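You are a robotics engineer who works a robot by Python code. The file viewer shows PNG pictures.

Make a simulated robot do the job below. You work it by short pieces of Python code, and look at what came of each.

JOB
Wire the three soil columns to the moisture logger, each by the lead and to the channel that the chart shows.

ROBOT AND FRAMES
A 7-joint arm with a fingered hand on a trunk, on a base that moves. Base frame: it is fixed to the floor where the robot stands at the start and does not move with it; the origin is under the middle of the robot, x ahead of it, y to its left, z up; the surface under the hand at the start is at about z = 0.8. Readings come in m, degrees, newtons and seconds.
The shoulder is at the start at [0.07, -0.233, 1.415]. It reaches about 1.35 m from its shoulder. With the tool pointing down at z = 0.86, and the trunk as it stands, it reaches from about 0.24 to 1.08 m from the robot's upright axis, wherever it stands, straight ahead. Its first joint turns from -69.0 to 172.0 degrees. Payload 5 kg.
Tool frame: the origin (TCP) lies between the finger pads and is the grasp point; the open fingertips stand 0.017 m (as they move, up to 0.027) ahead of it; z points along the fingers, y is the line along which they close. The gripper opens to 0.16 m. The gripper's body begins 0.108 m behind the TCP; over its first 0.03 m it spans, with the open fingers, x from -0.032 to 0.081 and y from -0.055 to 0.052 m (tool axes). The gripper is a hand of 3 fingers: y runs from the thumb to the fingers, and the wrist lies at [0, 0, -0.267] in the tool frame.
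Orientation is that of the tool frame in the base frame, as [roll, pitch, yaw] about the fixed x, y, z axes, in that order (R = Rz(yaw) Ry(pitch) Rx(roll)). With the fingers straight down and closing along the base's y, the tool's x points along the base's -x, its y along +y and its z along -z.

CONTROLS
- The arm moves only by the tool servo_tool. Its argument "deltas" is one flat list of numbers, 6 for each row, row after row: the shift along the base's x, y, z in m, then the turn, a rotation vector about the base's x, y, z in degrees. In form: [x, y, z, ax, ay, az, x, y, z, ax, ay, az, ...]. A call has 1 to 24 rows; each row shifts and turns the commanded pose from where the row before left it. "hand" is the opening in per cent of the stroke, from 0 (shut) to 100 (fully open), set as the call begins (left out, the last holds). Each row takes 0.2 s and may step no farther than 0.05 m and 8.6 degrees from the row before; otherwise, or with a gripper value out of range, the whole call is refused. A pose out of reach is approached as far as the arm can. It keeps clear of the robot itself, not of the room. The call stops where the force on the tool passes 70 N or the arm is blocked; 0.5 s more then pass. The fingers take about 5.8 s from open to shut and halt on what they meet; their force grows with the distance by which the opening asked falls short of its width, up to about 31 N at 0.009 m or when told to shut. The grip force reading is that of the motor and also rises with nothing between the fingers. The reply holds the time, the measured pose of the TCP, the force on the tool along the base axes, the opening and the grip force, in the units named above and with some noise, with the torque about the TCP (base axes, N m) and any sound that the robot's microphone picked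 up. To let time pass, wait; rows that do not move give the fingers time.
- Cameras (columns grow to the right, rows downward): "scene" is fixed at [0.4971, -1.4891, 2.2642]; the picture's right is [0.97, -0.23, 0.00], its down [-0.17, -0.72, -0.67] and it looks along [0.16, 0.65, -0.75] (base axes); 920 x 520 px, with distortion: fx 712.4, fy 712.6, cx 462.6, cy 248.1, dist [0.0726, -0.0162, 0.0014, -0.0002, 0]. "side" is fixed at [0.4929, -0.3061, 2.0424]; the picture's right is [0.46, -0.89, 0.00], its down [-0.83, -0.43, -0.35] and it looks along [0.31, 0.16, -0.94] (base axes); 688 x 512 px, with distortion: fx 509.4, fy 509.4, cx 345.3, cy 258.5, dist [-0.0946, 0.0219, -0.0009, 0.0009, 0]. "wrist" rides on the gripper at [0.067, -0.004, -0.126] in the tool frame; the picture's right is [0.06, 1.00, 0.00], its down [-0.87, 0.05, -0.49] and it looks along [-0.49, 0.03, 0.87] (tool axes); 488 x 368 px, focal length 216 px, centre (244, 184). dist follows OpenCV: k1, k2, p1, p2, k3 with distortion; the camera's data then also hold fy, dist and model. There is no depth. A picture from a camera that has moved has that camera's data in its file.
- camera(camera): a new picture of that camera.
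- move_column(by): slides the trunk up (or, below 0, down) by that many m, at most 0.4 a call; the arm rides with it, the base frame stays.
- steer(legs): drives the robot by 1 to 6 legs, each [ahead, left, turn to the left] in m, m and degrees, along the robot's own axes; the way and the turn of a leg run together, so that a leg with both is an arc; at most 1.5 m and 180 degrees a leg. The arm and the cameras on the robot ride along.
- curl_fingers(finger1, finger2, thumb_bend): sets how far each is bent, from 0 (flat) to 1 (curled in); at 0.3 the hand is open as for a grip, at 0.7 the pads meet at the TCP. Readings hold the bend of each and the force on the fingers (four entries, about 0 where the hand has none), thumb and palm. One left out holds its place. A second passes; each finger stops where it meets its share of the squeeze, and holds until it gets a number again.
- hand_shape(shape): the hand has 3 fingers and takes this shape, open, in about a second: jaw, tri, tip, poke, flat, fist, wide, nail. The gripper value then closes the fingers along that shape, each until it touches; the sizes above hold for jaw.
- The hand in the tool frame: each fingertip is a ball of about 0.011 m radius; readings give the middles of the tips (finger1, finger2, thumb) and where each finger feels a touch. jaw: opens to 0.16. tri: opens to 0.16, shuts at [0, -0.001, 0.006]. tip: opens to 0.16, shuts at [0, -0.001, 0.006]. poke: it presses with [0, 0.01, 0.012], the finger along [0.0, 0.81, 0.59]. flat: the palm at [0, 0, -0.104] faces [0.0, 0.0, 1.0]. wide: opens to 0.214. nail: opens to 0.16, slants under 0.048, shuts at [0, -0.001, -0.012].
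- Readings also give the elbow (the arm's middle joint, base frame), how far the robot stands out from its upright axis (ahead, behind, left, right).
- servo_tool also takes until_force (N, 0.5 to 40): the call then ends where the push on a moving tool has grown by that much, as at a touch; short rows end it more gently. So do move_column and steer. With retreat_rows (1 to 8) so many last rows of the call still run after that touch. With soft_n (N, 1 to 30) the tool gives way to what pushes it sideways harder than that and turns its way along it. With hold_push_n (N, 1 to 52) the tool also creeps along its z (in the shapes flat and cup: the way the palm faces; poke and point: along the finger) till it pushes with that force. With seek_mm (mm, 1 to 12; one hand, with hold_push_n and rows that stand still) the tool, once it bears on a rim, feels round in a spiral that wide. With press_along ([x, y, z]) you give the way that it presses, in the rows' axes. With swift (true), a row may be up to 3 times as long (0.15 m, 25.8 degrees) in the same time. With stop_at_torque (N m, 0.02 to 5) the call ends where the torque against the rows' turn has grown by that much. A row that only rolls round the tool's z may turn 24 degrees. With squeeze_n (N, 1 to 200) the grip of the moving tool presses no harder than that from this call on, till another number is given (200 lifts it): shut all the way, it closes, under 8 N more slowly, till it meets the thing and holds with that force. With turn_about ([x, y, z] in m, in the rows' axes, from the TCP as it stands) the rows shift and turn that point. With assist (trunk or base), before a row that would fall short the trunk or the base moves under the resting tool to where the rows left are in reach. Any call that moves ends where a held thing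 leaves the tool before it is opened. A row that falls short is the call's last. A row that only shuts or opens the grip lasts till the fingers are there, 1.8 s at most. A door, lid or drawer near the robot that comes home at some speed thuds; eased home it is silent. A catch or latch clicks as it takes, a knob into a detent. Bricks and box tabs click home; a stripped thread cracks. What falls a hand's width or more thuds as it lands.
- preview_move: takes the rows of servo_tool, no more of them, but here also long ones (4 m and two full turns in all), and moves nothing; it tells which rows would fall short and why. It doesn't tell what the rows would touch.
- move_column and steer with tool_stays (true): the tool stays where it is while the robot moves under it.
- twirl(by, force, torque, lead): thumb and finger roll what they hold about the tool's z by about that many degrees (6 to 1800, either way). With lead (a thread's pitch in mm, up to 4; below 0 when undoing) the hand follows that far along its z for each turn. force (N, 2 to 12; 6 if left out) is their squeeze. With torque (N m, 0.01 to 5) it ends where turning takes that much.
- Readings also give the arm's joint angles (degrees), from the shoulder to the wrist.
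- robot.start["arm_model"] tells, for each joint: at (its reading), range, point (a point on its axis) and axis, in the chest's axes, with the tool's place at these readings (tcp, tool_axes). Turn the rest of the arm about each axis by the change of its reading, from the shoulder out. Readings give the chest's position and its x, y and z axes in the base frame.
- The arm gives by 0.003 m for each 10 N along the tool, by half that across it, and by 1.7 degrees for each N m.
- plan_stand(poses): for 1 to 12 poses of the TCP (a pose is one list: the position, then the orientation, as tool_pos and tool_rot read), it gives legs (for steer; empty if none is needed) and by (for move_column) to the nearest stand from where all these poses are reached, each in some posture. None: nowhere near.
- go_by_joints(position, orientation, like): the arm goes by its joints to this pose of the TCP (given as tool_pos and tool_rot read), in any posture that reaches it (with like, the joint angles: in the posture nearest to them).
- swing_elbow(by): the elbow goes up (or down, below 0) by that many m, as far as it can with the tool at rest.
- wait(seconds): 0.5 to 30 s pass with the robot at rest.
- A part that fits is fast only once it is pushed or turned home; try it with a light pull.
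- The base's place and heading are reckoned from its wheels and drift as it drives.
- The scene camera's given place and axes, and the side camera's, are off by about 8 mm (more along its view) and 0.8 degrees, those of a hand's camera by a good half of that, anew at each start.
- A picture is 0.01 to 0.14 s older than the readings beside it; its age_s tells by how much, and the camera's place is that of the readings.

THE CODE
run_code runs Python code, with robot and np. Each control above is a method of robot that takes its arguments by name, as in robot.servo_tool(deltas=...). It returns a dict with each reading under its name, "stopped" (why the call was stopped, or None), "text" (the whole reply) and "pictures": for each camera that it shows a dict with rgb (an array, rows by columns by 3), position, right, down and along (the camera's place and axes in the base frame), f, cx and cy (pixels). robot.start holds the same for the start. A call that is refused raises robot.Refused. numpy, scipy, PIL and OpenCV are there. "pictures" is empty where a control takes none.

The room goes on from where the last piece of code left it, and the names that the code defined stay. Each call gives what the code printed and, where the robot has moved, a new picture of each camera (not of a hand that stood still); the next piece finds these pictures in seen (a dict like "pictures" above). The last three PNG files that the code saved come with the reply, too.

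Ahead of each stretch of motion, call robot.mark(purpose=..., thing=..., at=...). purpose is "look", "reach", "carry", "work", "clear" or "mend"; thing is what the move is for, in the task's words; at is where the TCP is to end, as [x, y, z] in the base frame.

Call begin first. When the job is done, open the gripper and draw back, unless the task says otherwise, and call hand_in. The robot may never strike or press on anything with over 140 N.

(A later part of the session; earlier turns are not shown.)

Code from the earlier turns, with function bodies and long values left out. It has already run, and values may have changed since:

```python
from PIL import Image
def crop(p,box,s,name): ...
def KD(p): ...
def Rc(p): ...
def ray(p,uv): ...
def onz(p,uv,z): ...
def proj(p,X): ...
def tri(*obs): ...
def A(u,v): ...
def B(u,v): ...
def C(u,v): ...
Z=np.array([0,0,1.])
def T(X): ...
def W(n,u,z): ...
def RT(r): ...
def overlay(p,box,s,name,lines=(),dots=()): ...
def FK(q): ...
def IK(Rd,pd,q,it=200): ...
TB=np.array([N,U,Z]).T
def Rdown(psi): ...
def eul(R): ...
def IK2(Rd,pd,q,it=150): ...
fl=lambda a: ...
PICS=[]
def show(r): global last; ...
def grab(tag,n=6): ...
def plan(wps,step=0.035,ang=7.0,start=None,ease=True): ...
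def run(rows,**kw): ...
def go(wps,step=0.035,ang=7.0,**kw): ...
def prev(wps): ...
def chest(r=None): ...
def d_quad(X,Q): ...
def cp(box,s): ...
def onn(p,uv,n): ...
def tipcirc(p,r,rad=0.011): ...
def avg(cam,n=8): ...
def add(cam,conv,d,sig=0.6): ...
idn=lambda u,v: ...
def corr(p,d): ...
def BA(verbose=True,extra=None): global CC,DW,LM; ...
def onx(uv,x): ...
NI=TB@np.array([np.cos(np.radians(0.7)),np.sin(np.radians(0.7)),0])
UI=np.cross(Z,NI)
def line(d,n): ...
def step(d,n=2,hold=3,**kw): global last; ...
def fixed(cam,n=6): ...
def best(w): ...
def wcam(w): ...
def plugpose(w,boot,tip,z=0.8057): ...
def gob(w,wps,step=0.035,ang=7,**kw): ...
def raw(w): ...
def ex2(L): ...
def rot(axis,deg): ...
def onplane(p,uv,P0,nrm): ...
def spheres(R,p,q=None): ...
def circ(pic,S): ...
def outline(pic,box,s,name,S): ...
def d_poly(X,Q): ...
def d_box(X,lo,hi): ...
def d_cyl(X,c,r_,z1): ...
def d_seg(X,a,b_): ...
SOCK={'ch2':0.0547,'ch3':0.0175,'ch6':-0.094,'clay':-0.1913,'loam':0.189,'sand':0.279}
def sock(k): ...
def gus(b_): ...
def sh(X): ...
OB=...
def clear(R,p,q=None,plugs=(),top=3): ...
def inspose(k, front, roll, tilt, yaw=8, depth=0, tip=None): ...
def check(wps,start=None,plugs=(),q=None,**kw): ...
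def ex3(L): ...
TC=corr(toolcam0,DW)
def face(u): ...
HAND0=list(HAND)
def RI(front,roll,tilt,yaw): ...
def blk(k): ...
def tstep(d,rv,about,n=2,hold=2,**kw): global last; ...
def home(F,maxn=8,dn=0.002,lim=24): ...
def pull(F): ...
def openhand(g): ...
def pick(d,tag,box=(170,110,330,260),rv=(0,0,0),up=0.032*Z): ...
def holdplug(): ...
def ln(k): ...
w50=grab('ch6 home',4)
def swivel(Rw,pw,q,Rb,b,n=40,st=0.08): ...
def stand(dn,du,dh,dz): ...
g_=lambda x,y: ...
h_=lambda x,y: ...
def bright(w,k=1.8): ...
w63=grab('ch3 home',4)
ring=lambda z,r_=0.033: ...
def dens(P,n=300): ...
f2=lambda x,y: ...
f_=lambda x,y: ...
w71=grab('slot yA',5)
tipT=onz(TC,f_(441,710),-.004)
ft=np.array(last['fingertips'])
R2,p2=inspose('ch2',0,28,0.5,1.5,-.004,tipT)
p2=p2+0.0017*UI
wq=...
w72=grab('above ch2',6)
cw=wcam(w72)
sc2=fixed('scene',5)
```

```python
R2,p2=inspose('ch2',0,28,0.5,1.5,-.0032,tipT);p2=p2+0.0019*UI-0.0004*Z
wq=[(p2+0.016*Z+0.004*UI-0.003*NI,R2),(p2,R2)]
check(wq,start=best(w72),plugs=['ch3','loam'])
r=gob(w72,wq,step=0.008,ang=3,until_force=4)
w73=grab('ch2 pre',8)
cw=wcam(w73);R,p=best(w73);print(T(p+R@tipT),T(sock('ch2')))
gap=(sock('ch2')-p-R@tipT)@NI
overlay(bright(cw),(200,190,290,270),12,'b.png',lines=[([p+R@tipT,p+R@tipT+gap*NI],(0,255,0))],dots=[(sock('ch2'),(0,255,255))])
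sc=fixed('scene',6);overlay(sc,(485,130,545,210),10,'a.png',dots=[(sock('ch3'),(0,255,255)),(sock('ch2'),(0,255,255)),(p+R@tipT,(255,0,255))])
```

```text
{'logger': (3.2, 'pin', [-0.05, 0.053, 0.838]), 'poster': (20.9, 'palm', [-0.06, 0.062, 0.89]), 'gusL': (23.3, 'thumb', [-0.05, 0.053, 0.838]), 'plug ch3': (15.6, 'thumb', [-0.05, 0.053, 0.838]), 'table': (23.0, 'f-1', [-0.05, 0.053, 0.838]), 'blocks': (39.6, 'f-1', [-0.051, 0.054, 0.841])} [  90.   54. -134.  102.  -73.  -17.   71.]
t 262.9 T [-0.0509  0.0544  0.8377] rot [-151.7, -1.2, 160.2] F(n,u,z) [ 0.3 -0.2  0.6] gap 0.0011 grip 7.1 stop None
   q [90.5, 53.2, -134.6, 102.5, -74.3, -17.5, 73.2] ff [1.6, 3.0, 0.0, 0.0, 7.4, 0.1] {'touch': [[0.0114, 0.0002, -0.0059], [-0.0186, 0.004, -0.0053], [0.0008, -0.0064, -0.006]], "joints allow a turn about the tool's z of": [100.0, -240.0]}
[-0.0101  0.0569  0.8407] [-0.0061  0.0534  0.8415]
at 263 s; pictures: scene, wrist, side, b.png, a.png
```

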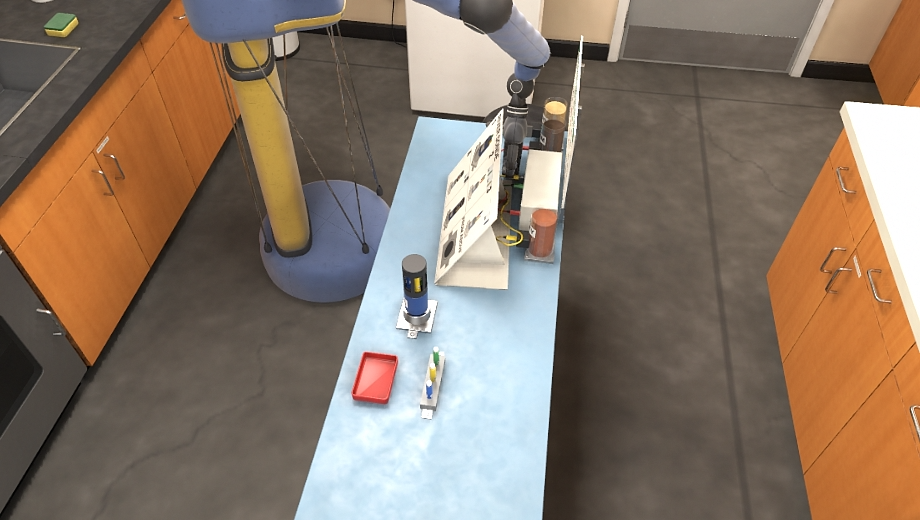

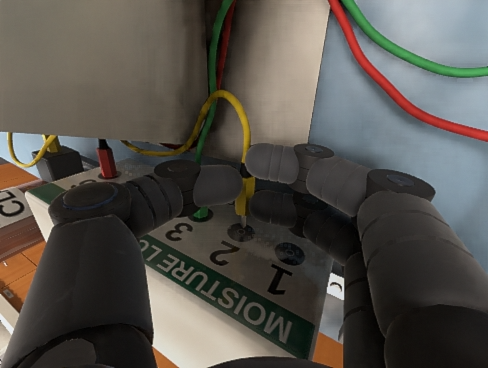

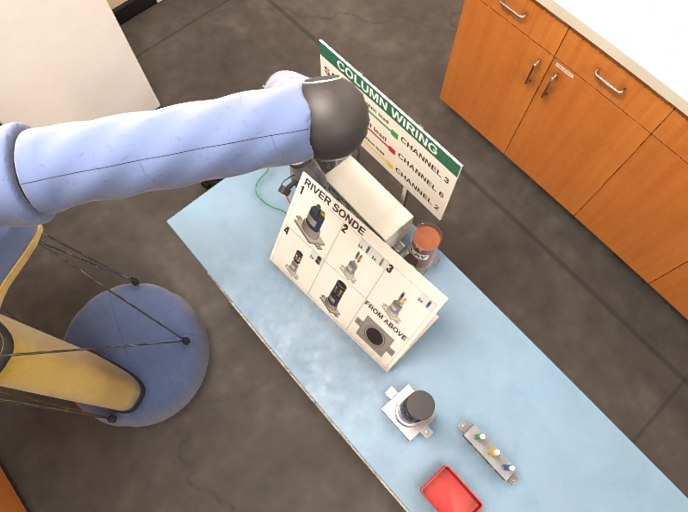

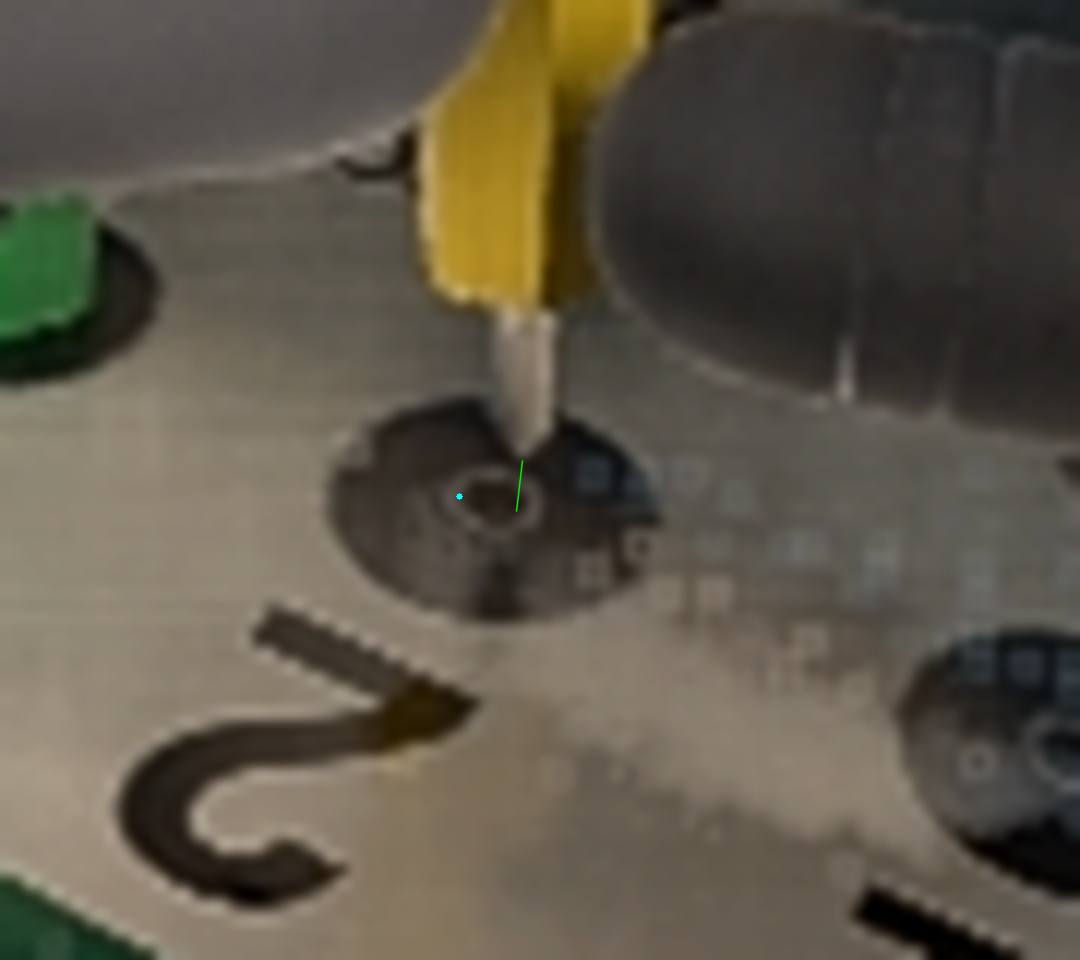

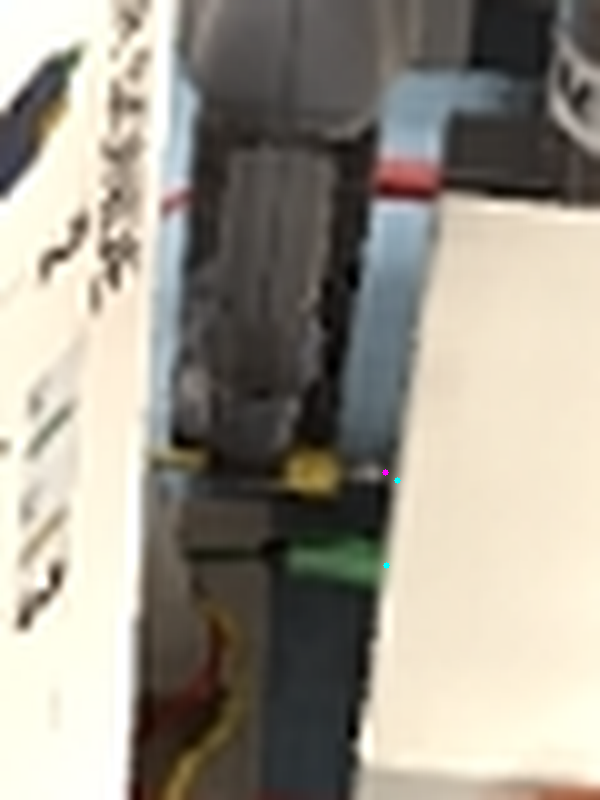

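```python
tipT=onz(TC,h_(524,461),-.004)
H_=onplane(cw,h_(494,503),sock('ch2')-0.0003*NI,NI);d=H_-p-R@tipT;print(TB.T@d)
dl=d-(d@NI)*NI
robot.mark(purpose='work',thing='yellow lead plug into channel 2',at=fl(p+d+0.0133*NI))
r=run(np.vstack([line(dl+0.0008*NI,2),line(0.009*NI,6)]),until_force=3)
w74=grab('ch2 feed',8)
cw=wcam(w74);R,p=best(w74);print(T(p+R@tipT),(p+R@tipT-sock('ch2'))@NI)
crop(bright(w74),(200,160,290,250),11,'b.png')
```

```text
[ 0.0037 -0.0014  0.0005]
t 265.4 T [-0.0429  0.0529  0.8385] rot [-151.7, -1.1, 160.2] F(n,u,z) [-1.2 -0.5 -0.3] gap 0.001 grip 7.6 stop stopped in row 8: the force on the tool changed by as much as was asked; the commanded pose now lies on the row's line, as far along as the tool got
   q [90.6, 53.2, -134.3, 101.5, -74.2, -17.1, 72.2] ff [1.7, 4.1, 0.0, 0.0, 7.5, 0.0] {'touch': [[0.0113, 0.0002, -0.0057], [-0.0189, 0.0042, -0.0053], [0.0008, -0.0072, -0.0049]], "joints allow a turn about the tool's z of": [100.0, -240.0], 'stopped in row 8': "the force on the tool changed by as much as was asked; the commanded pose now lies on the row's line, as far along as the tool got"}
[-0.0019  0.0559  0.842 ] 0.0042067157910154205
at 265 s; pictures: scene, wrist, side, b.png
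```

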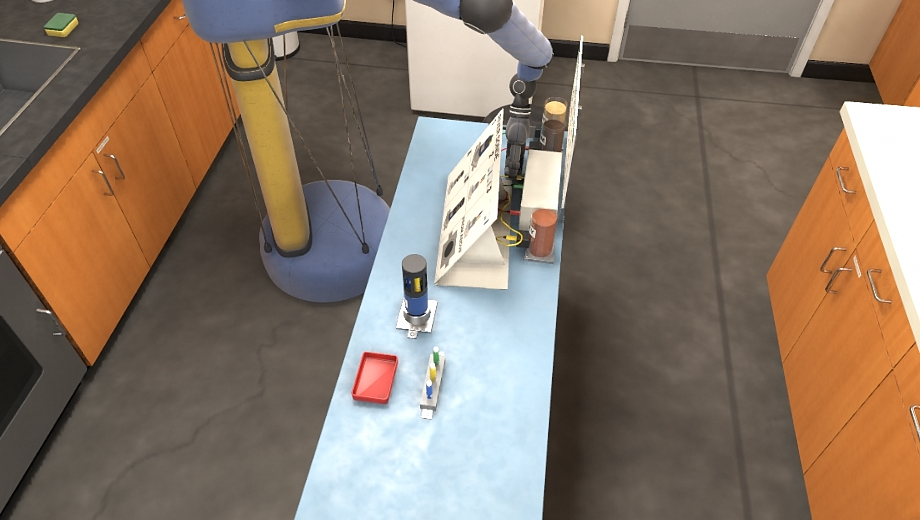

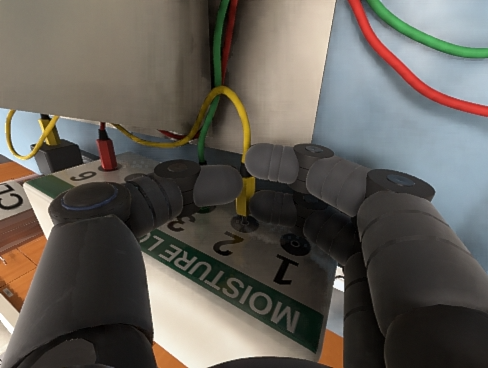

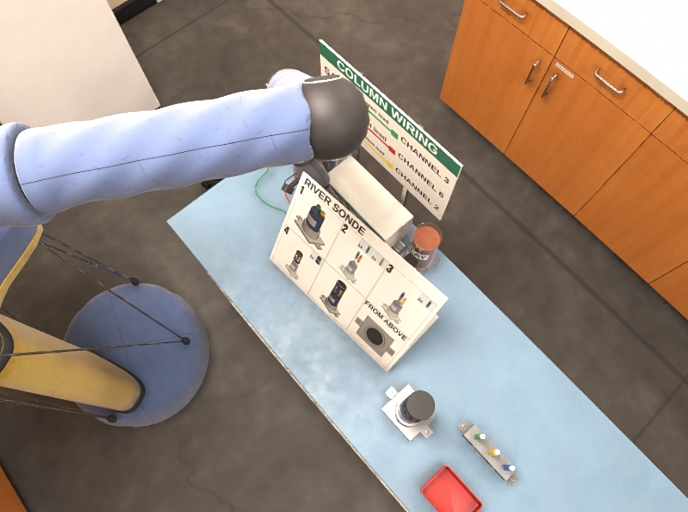

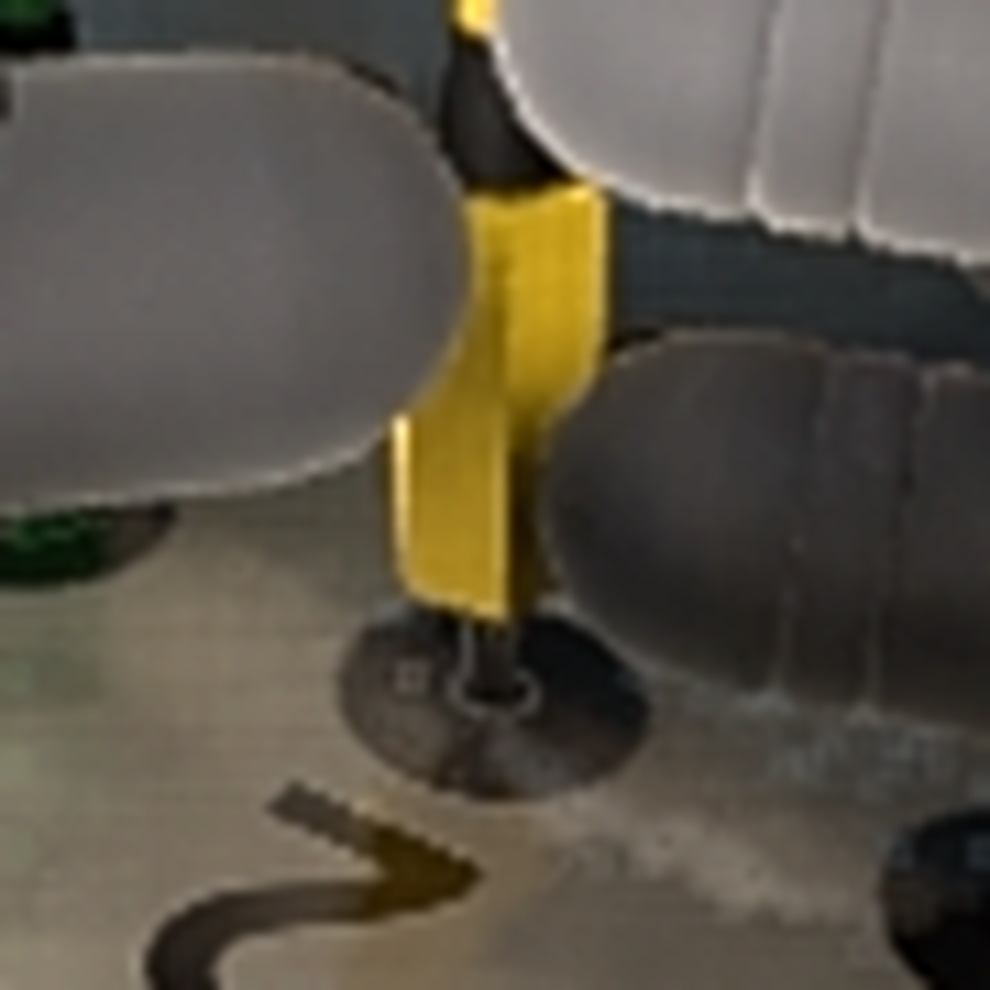

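```python
R,p=RT(last);up=-R[:,2]
F=tstep(0.0012*NI+0.0014*R[:,1],0.8*up,np.zeros(3),squeeze_n=10)
w75=grab('ch2 s1',5);crop(bright(w75),(200,160,290,250),11,'a.png')
if abs(F[1])<3 and abs(F[2])<3 and F[0]>-8:
    F=tstep(0.0016*NI+0.001*R[:,1],0.8*up,np.zeros(3),squeeze_n=15)
    w76=grab('ch2 s2',5);crop(bright(w76),(200,160,290,250),11,'b.png')
R,p=best(PICS[-1]);print(T(p+R@tipT),(p+R@tipT-sock('ch2'))@NI,last['touch'])
```

```text
266.3 [-0.0418  0.0529  0.8377] [-152.0, -1.2, 160.9] F [-3.5 -0.3  1.1] M [-0.03 -0.09 -0.05] ff [1.8, 4.1, 0.0, 0.0, 10.1, 0.1] None None
267.2 [-0.0396  0.054   0.8379] [-151.9, -1.8, 161.7] F [-3.2 -2.6  1.7] M [ 0.04 -0.04 -0.07] ff [3.0, 5.7, 0.1, 0.0, 15.0, 0.1] None None
[0.0011 0.0577 0.8406] 0.007256456769176866 [[0.0111, -0.0001, -0.0072], [-0.011, 0.0034, -0.0042], [-0.0003, -0.0072, -0.004]]
at 267 s; pictures: scene, wrist, side, a.png, b.png
```

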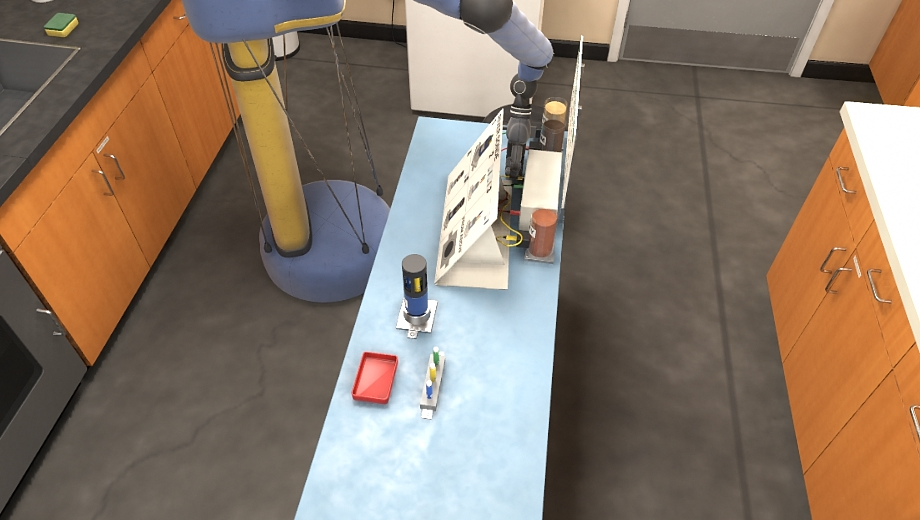

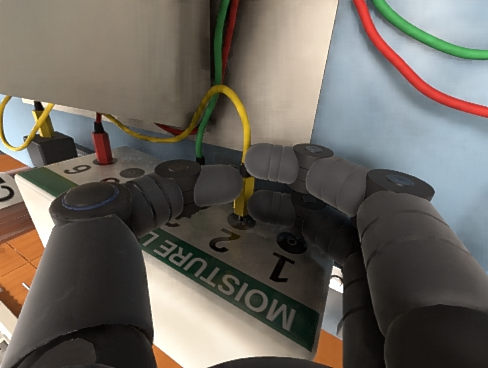

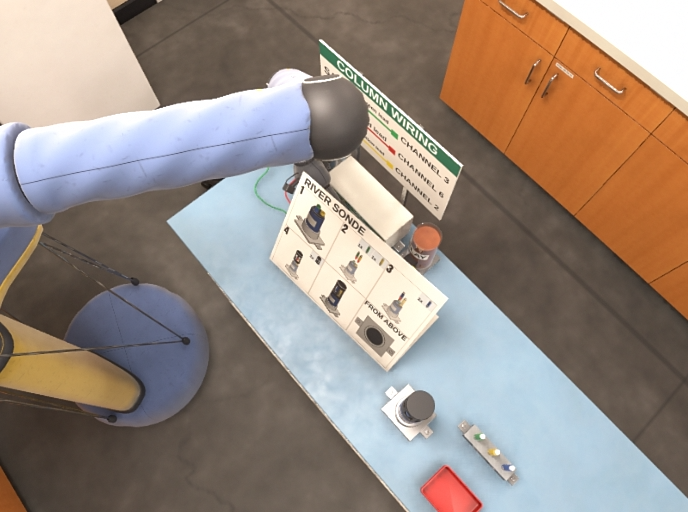

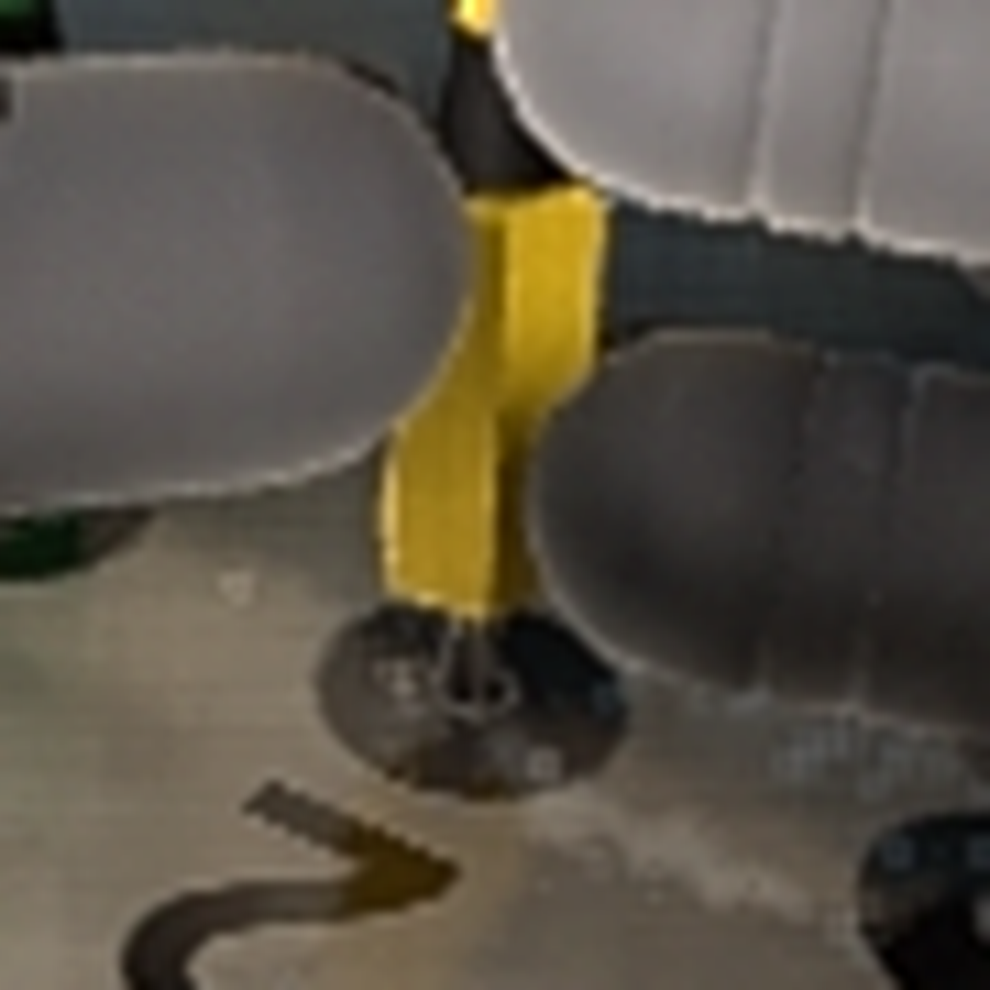

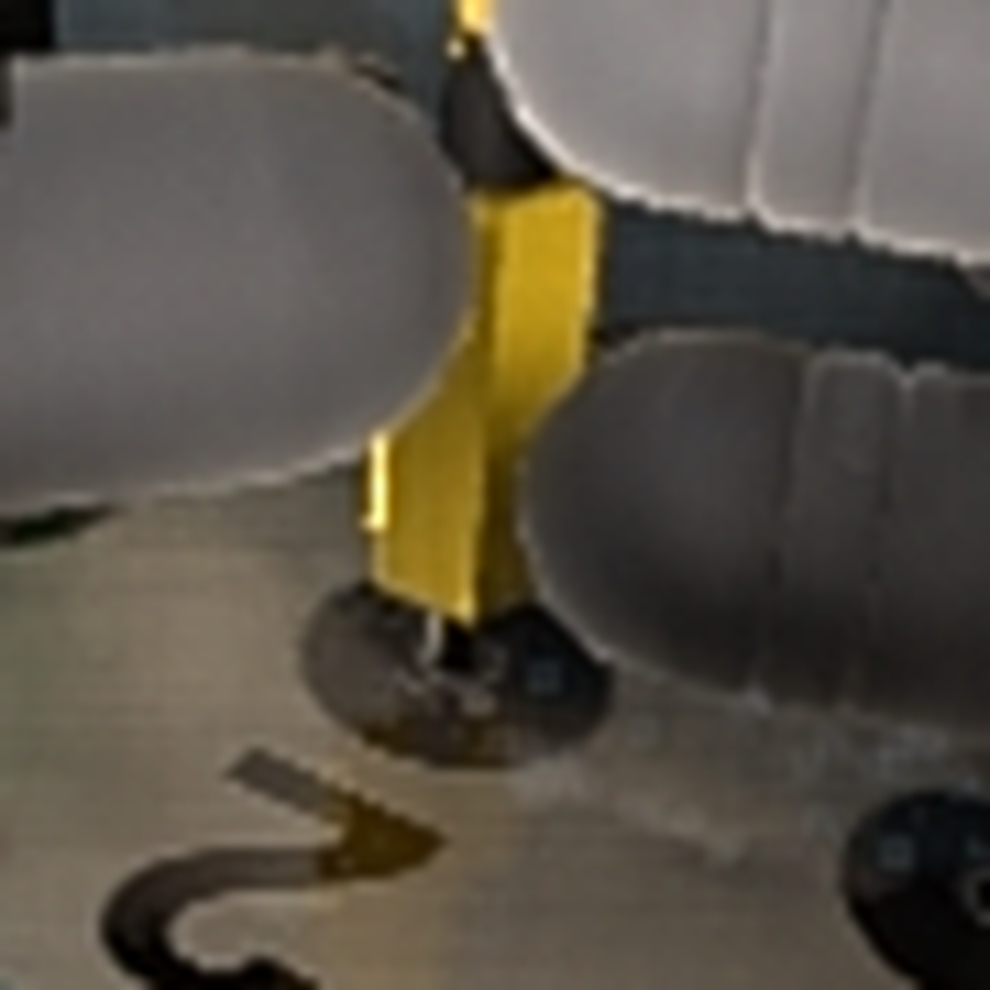

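```python
F=step(0.002*NI,n=2,hold=2,squeeze_n=20)
F,snap=home(F,lim=21)
w77=grab('ch2 home',5)
R,p=best(w77);print(snap,(p+R@tipT-sock('ch2'))@NI,last['touch'])
crop(bright(w77),(200,160,290,250),11,'a.png')
```

```text
268.1 [-0.039   0.0535  0.8387] [-151.9, -1.9, 161.8] F [-5.3 -1.1  0.7] M [-0.   -0.08 -0.05] ff [4.8, 8.3, 0.1, 0.0, 20.0, 0.1] None []
269.0 [-0.0389  0.0537  0.8391] [-152.0, -1.8, 161.8] F [-10.5  -0.1   1.1] M [ 0.01 -0.09 -0.02] ff [5.6, 10.0, 0.0, 0.0, 19.9, 0.1] None []
269.9 [-0.0381  0.0538  0.8379] [-151.8, -1.9, 161.8] F [-11.9  -0.5   0.5] M [ 0.01 -0.09 -0.02] ff [6.3, 9.5, 0.1, 0.0, 20.6, 0.0] None []
270.8 [-0.0363  0.0551  0.8379] [-151.9, -1.8, 161.7] F [-14.3  -1.7   1.7] M [ 0.02 -0.11 -0.09] ff [6.8, 9.2, 0.0, 0.0, 21.7, 0.0] None []
271.7 [-0.0346  0.0546  0.8382] [-152.0, -2.0, 161.7] F [-17.6   3.    0. ] M [-0.03 -0.11 -0.05] ff [9.7, 10.8, 0.1, 0.0, 20.8, 0.0] None []
272.6 [-0.0319  0.0535  0.8395] [-151.8, -1.9, 161.8] F [-15.8   0.2   0.5] M [-0.01 -0.13 -0.06] ff [9.2, 9.6, 0.0, 0.0, 21.1, 0.0] None ['heard: snap']
273.3 [-0.0319  0.0537  0.8395] [-151.8, -1.9, 161.8] F [-17.7  -1.2   0.6] M [-0.02 -0.12 -0.1 ] ff [9.8, 9.3, 0.1, 0.0, 21.3, 0.0] None []
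274.0 [-0.0317  0.0535  0.8398] [-151.9, -2.0, 161.7] F [-23.2   0.8  -1.6] M [ 0.02 -0.12 -0.05] ff [12.3, 10.3, 0.1, 0.0, 20.2, 0.0] None []
True 0.015055842062014964 [[0.0104, -0.0004, -0.0045], [-0.0136, 0.0029, -0.0047], [-0.0008, -0.0075, -0.0041]]
at 274 s; pictures: scene, wrist, side, a.png
```

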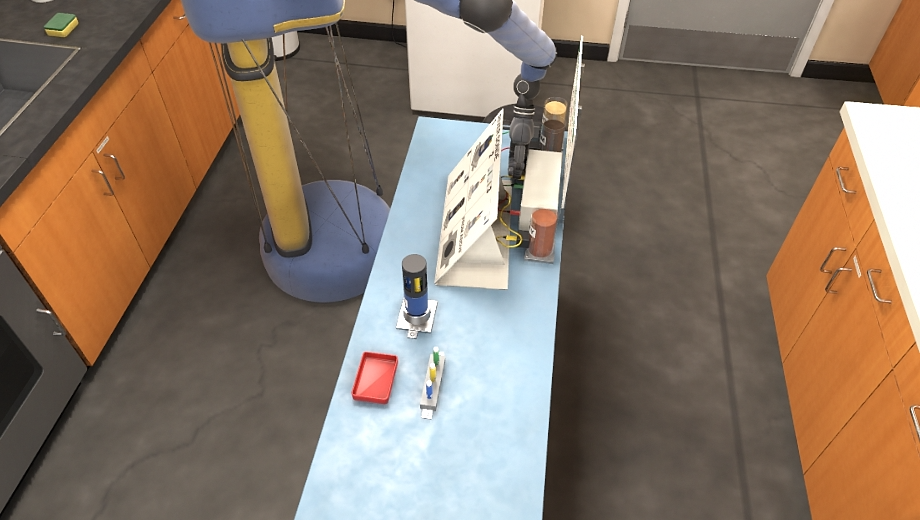

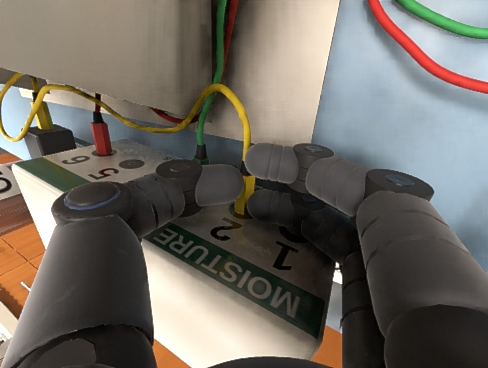

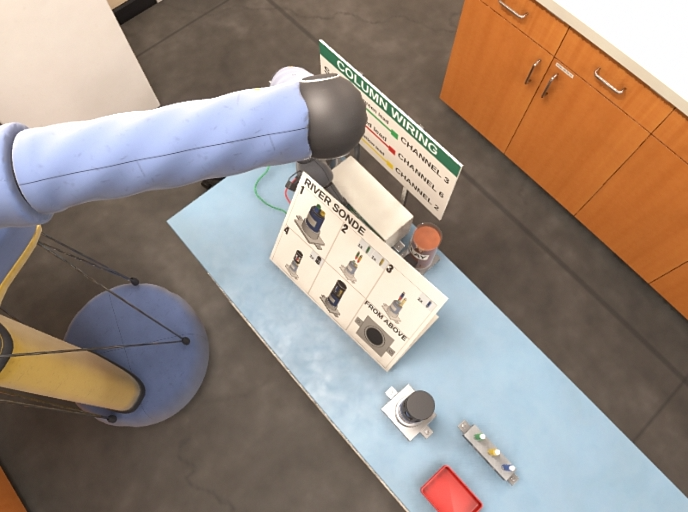

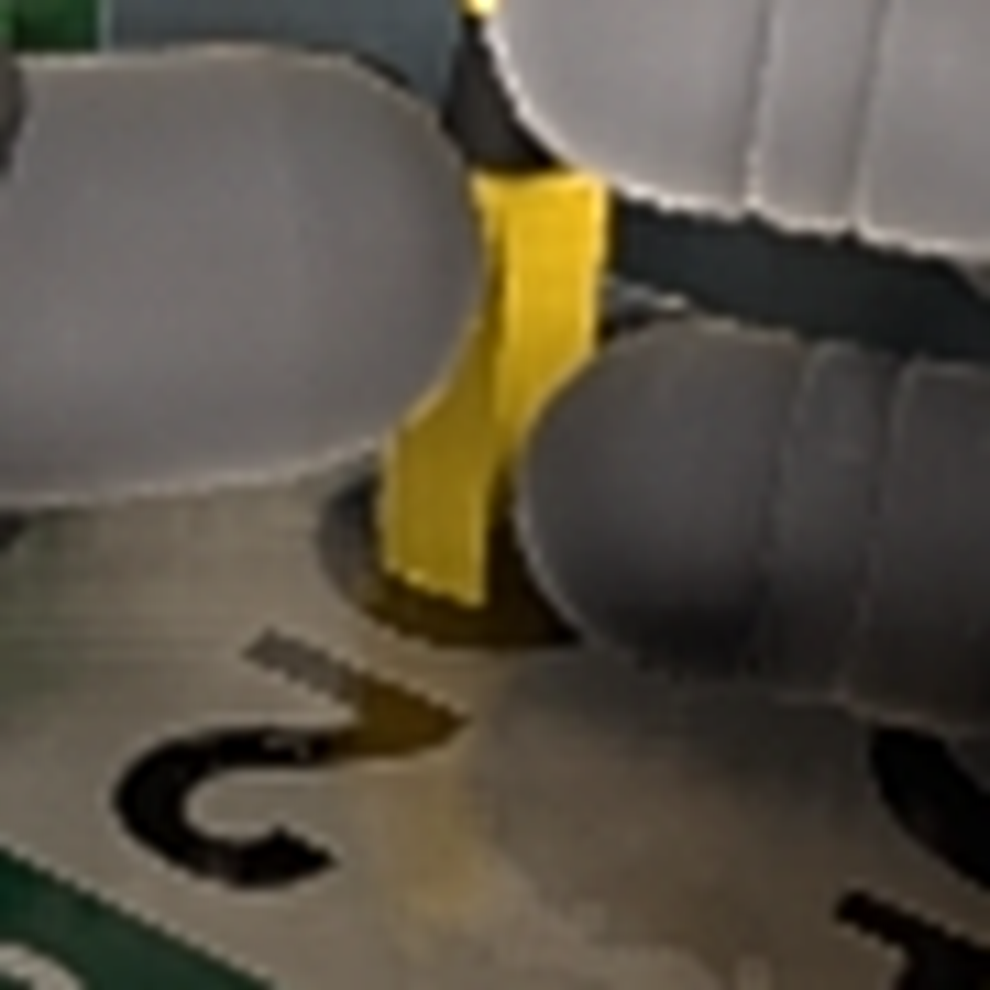

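```python
F=step(-(2.8-F[0])/2810*NI,n=3)
if F[0]<1.0: F=step(-(2.5-F[0])/3300*NI,n=1)
w78=grab('ch2 pull',5);R,p=best(w78);dep=(p+R@tipT-sock('ch2'))@NI;print(dep)
crop(bright(w78),(200,160,290,250),11,'a.png')
if F[0]>0.9 and dep>0.0125:
    robot.mark(purpose='clear',thing='yellow lead plug in channel 2',at=fl(W(-0.17,0.20,1.0)))
    r=run(line(0.0005*NI,2),hand=14)
    w79=grab('ch2 open',5);crop(bright(w79),(170,100,330,260),6,'b.png')
    R,p=best(w79);up=-R[:,2];HAND=openhand(0.011)
    ex=[(p+0.024*up-0.007*NI,RI(0,28,0,3)),(p+0.07*up-0.022*NI,RI(0,27,0,2)),(W(-0.095,0.155,0.945),RI(0,18,0,0)),(W(-0.19,0.215,1.0),RI(0,5,0,0))]
    check(ex[:2],start=(R,p),plugs=['ch3','ch2','loam'])
    HAND=openhand(0.03);check(ex[2:],start=ex[1][::-1],plugs=['ch3','ch2','loam']);prev(ex)
```

```text
275.3 [-0.0329  0.0546  0.8383] [-152.1, -1.9, 161.7] F [ 5.3 -0.7 -1.1] M [-0.03  0.07 -0.1 ] ff [7.7, 8.9, 0.1, 0.1, 20.4, 0.1] None []
0.014644517153727617
t 277.5 T [-0.0336  0.0545  0.8385] rot [-152.0, -1.9, 161.8] F(n,u,z) [-0.2 -0.3  0. ] gap 0.0217 grip 0.1 stop None
   q [90.3, 53.0, -133.7, 100.5, -74.1, -16.9, 69.5] ff [0.1, 0.1, 0.0, 0.1, 0.0, 0.0] {"joints allow a turn about the tool's z of": [100.0, -240.0]}
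{'logger': (2.6, 'f-1', [-0.034, 0.055, 0.838]), 'plug ch2': (5.4, 'thumb', [-0.034, 0.055, 0.838]), 'plug ch3': (10.8, 'thumb', [-0.034, 0.055, 0.838]), 'table': (17.5, 'f-1', [-0.034, 0.055, 0.838]), 'blocks': (23.2, 'f-1', [-0.037, 0.061, 0.848]), 'gusL': (31.0, 'thumb', [-0.034, 0.055, 0.838]), 'plug loam': (31.3, 'f-1', [-0.037, 0.061, 0.848]), 'poster': (32.0, 'palm', [-0.056, 0.088, 0.9])} [  95.   54. -132.  107.  -79.  -15.   75.]
{'logger': (26.7, 'f-1', [-0.056, 0.088, 0.9]), 'poster': (7.8, 'thumb', [-0.095, 0.155, 0.945]), 'blocks': (37.1, 'f-1', [-0.056, 0.088, 0.9]), 'plug loam': (37.1, 'f-1', [-0.056, 0.088, 0.9])} [ 102.   64. -124.  133.  -74.  -12.   89.]
every row is in reach
fingertips at the last pose, as now bent (base frame): [[0.918, 0.243, 1.01], [0.946, 0.232, 1.01], [0.915, 0.196, 1.015]]
at 278 s; pictures: scene, wrist, side, a.png, b.png
```

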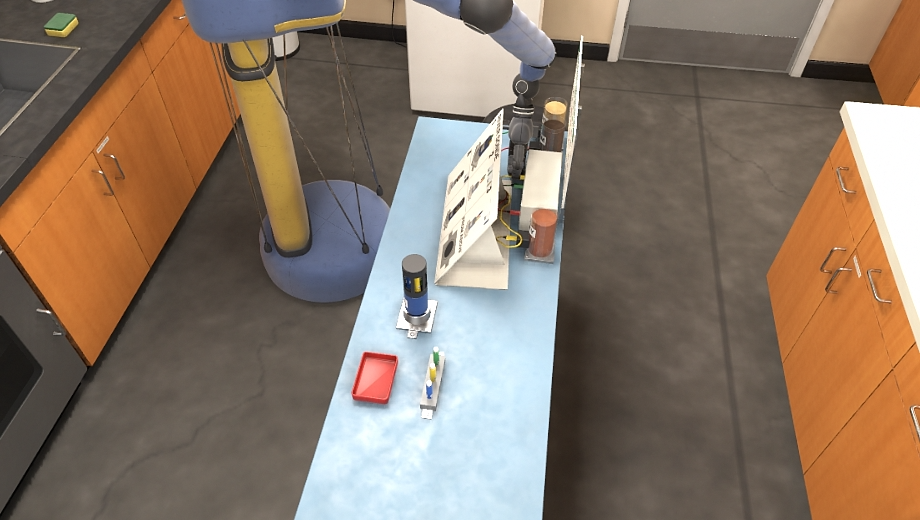

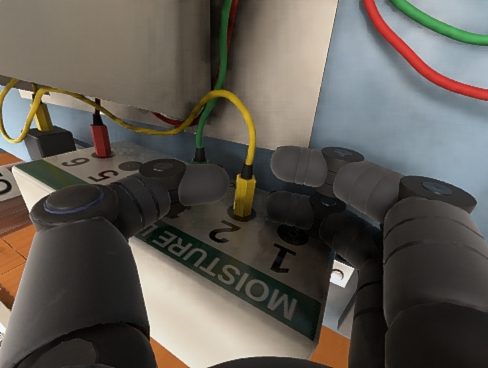

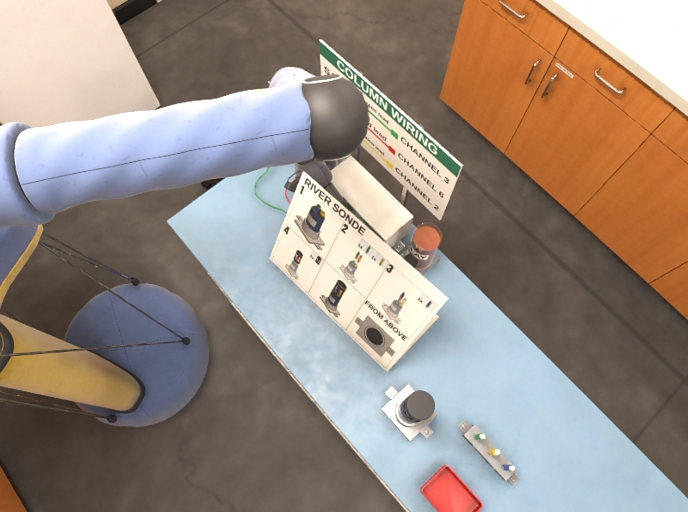

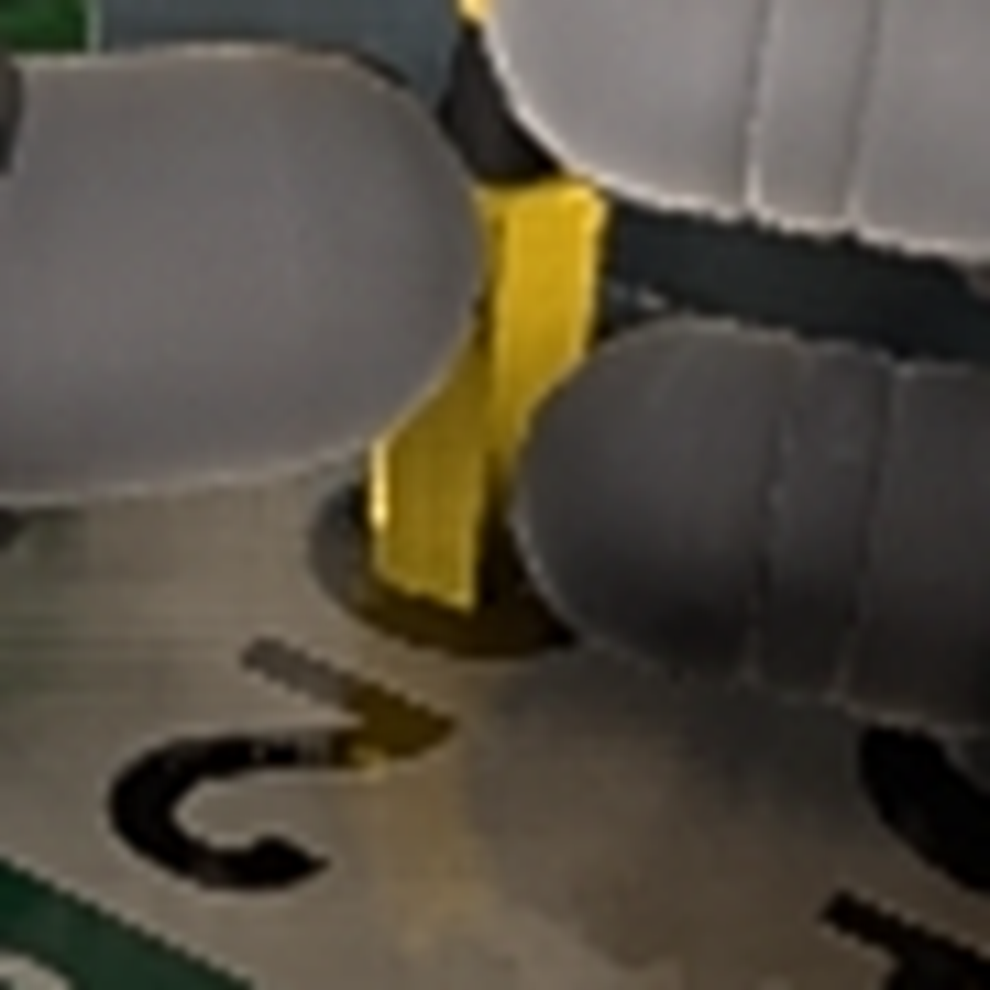

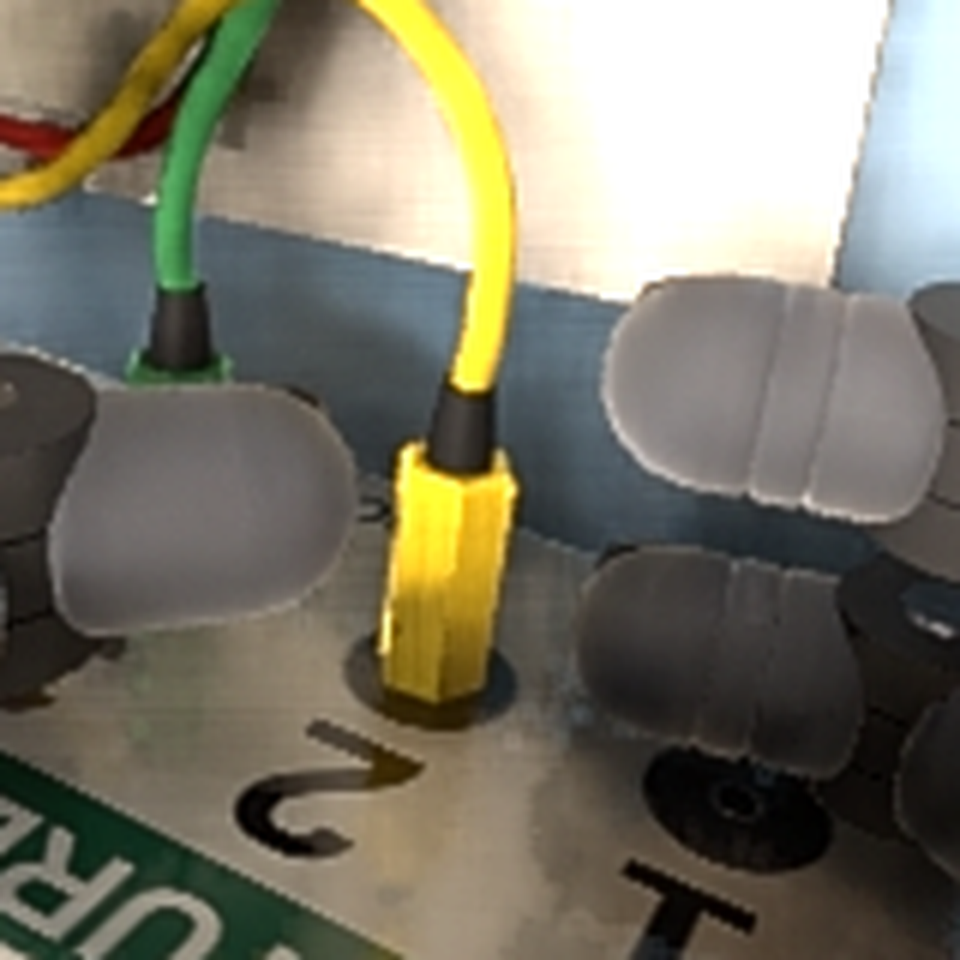

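```python
ex[2:]=[(W(-0.085,0.18,0.94),RI(0,21,0,0)),(W(-0.20,0.24,1.0),RI(0,6,0,0))]
HAND=openhand(0.036);check(ex[2:],start=ex[1][::-1],plugs=['ch3','ch2','loam','sand']);prev(ex)
robot.mark(purpose='clear',thing='yellow lead plug in channel 2',at=fl(ex[-1][0]))
r=gob(w79,ex[:2],step=0.01,ang=3,until_force=5)
w80=grab('out ch2',5);crop(bright(w80,1.2),(0,0,488,368),2.4,'a.png')
```

```text
{'logger': (29.0, 'f-1', [-0.056, 0.088, 0.9]), 'plug loam': (31.3, 'f-1', [-0.056, 0.093, 0.901]), 'poster': (31.5, 'thumb', [-0.076, 0.164, 0.931]), 'blocks': (34.1, 'f-1', [-0.056, 0.088, 0.9]), 'gusL': (38.2, 'thumb', [-0.056, 0.088, 0.9])} [ 101.   59. -123.  134.  -75.  -12.   94.]
every row is in reach
fingertips at the last pose, as now bent (base frame): [[0.917, 0.27, 1.01], [0.945, 0.259, 1.01], [0.915, 0.223, 1.015]]
t 280.9 T [-0.0549  0.0876  0.9015] rot [-153.0, -0.8, 160.9] F(n,u,z) [-0.3  0.4  0.4] gap 0.0217 grip 0.1 stop None
   q [95.5, 54.0, -132.2, 108.3, -79.7, -15.3, 76.2] ff [0.1, 0.0, 0.1, 0.1, 0.0, 0.0] {"joints allow a turn about the tool's z of": [90.0, -250.0]}
at 281 s; pictures: scene, wrist, side, a.png
```

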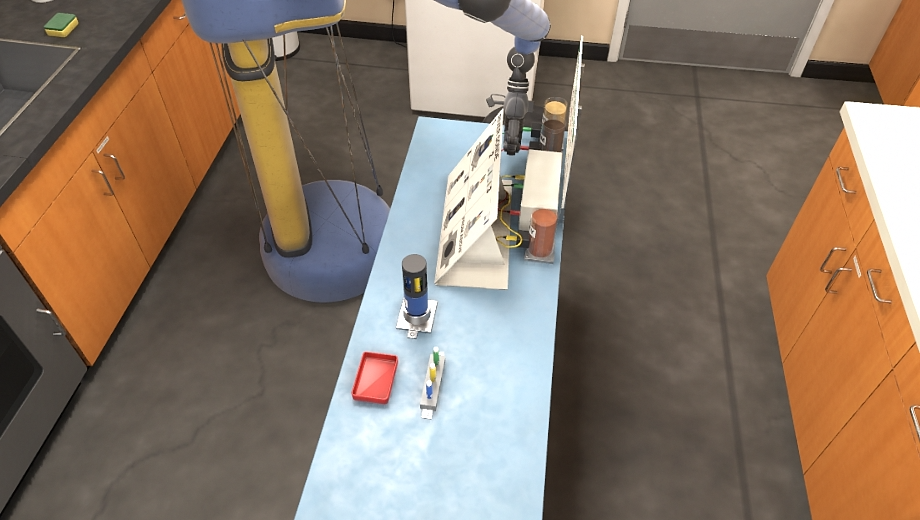

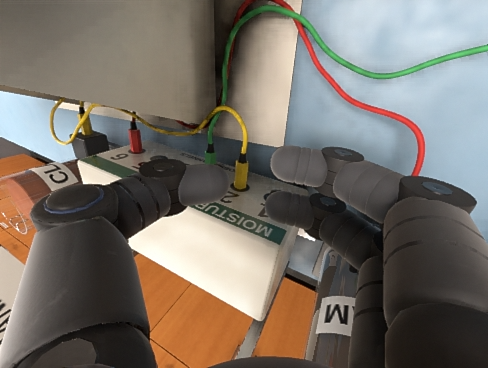

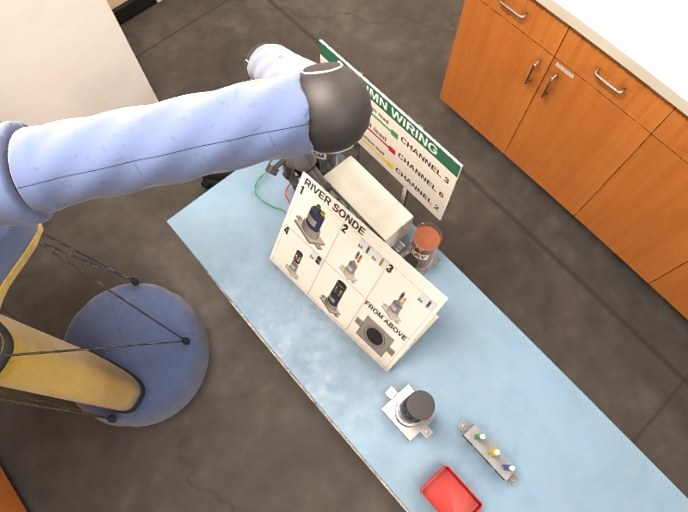

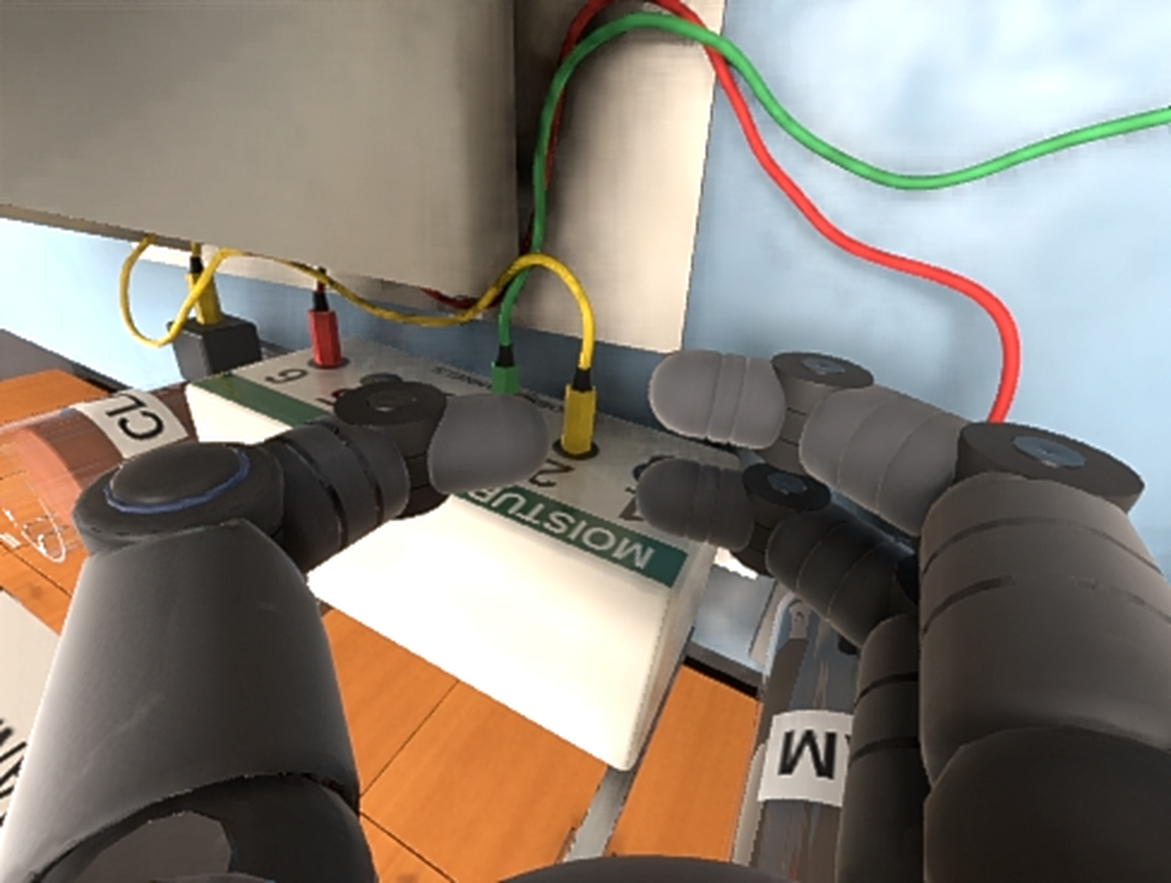

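```python
r=gob(w80,ex[2:],step=0.026,ang=5,hand=60)
w81=grab('end',5);crop(w81,(0,0,488,368),2.4,'a.png')
sc=fixed('scene',8);sd=fixed('side',8)
a=Image.fromarray(sc['rgb']).crop((480,90,590,275)).resize((660,1110),Image.LANCZOS);b_=Image.fromarray(sd['rgb']).crop((240,30,470,290)).resize((982,1110),Image.LANCZOS)
im=Image.new('RGB',(1642,1110));im.paste(a,(0,0));im.paste(b_,(660,0));im.save('b.png')
s0=robot.start['pictures']['scene']['rgb']
df=np.abs(s0.astype(int)-sc['rgb'].astype(int)).max(2).clip(0,85).astype(np.uint8)*3
Image.fromarray(np.hstack([s0[30:520,290:600],sc['rgb'][30:520,290:600],np.dstack([df]*3)[30:520,290:600]])).resize((1674,882),Image.LANCZOS).save('c.png')
```

```text
t 283.7 T [-0.2003  0.238   0.9981] rot [-173.9, 0.1, 158.8] F(n,u,z) [-1.7 -1.1  0. ] gap 0.0944 grip 0.0 stop None
   q [100.3, 59.0, -122.4, 134.3, -75.5, -12.0, 95.3] ff [0.0, 0.0, 0.0, 0.1, 0.0, 0.0] {"joints allow a turn about the tool's z of": [70.0, -260.0]}
at 284 s; pictures: scene, wrist, side, a.png, b.png, c.png
```

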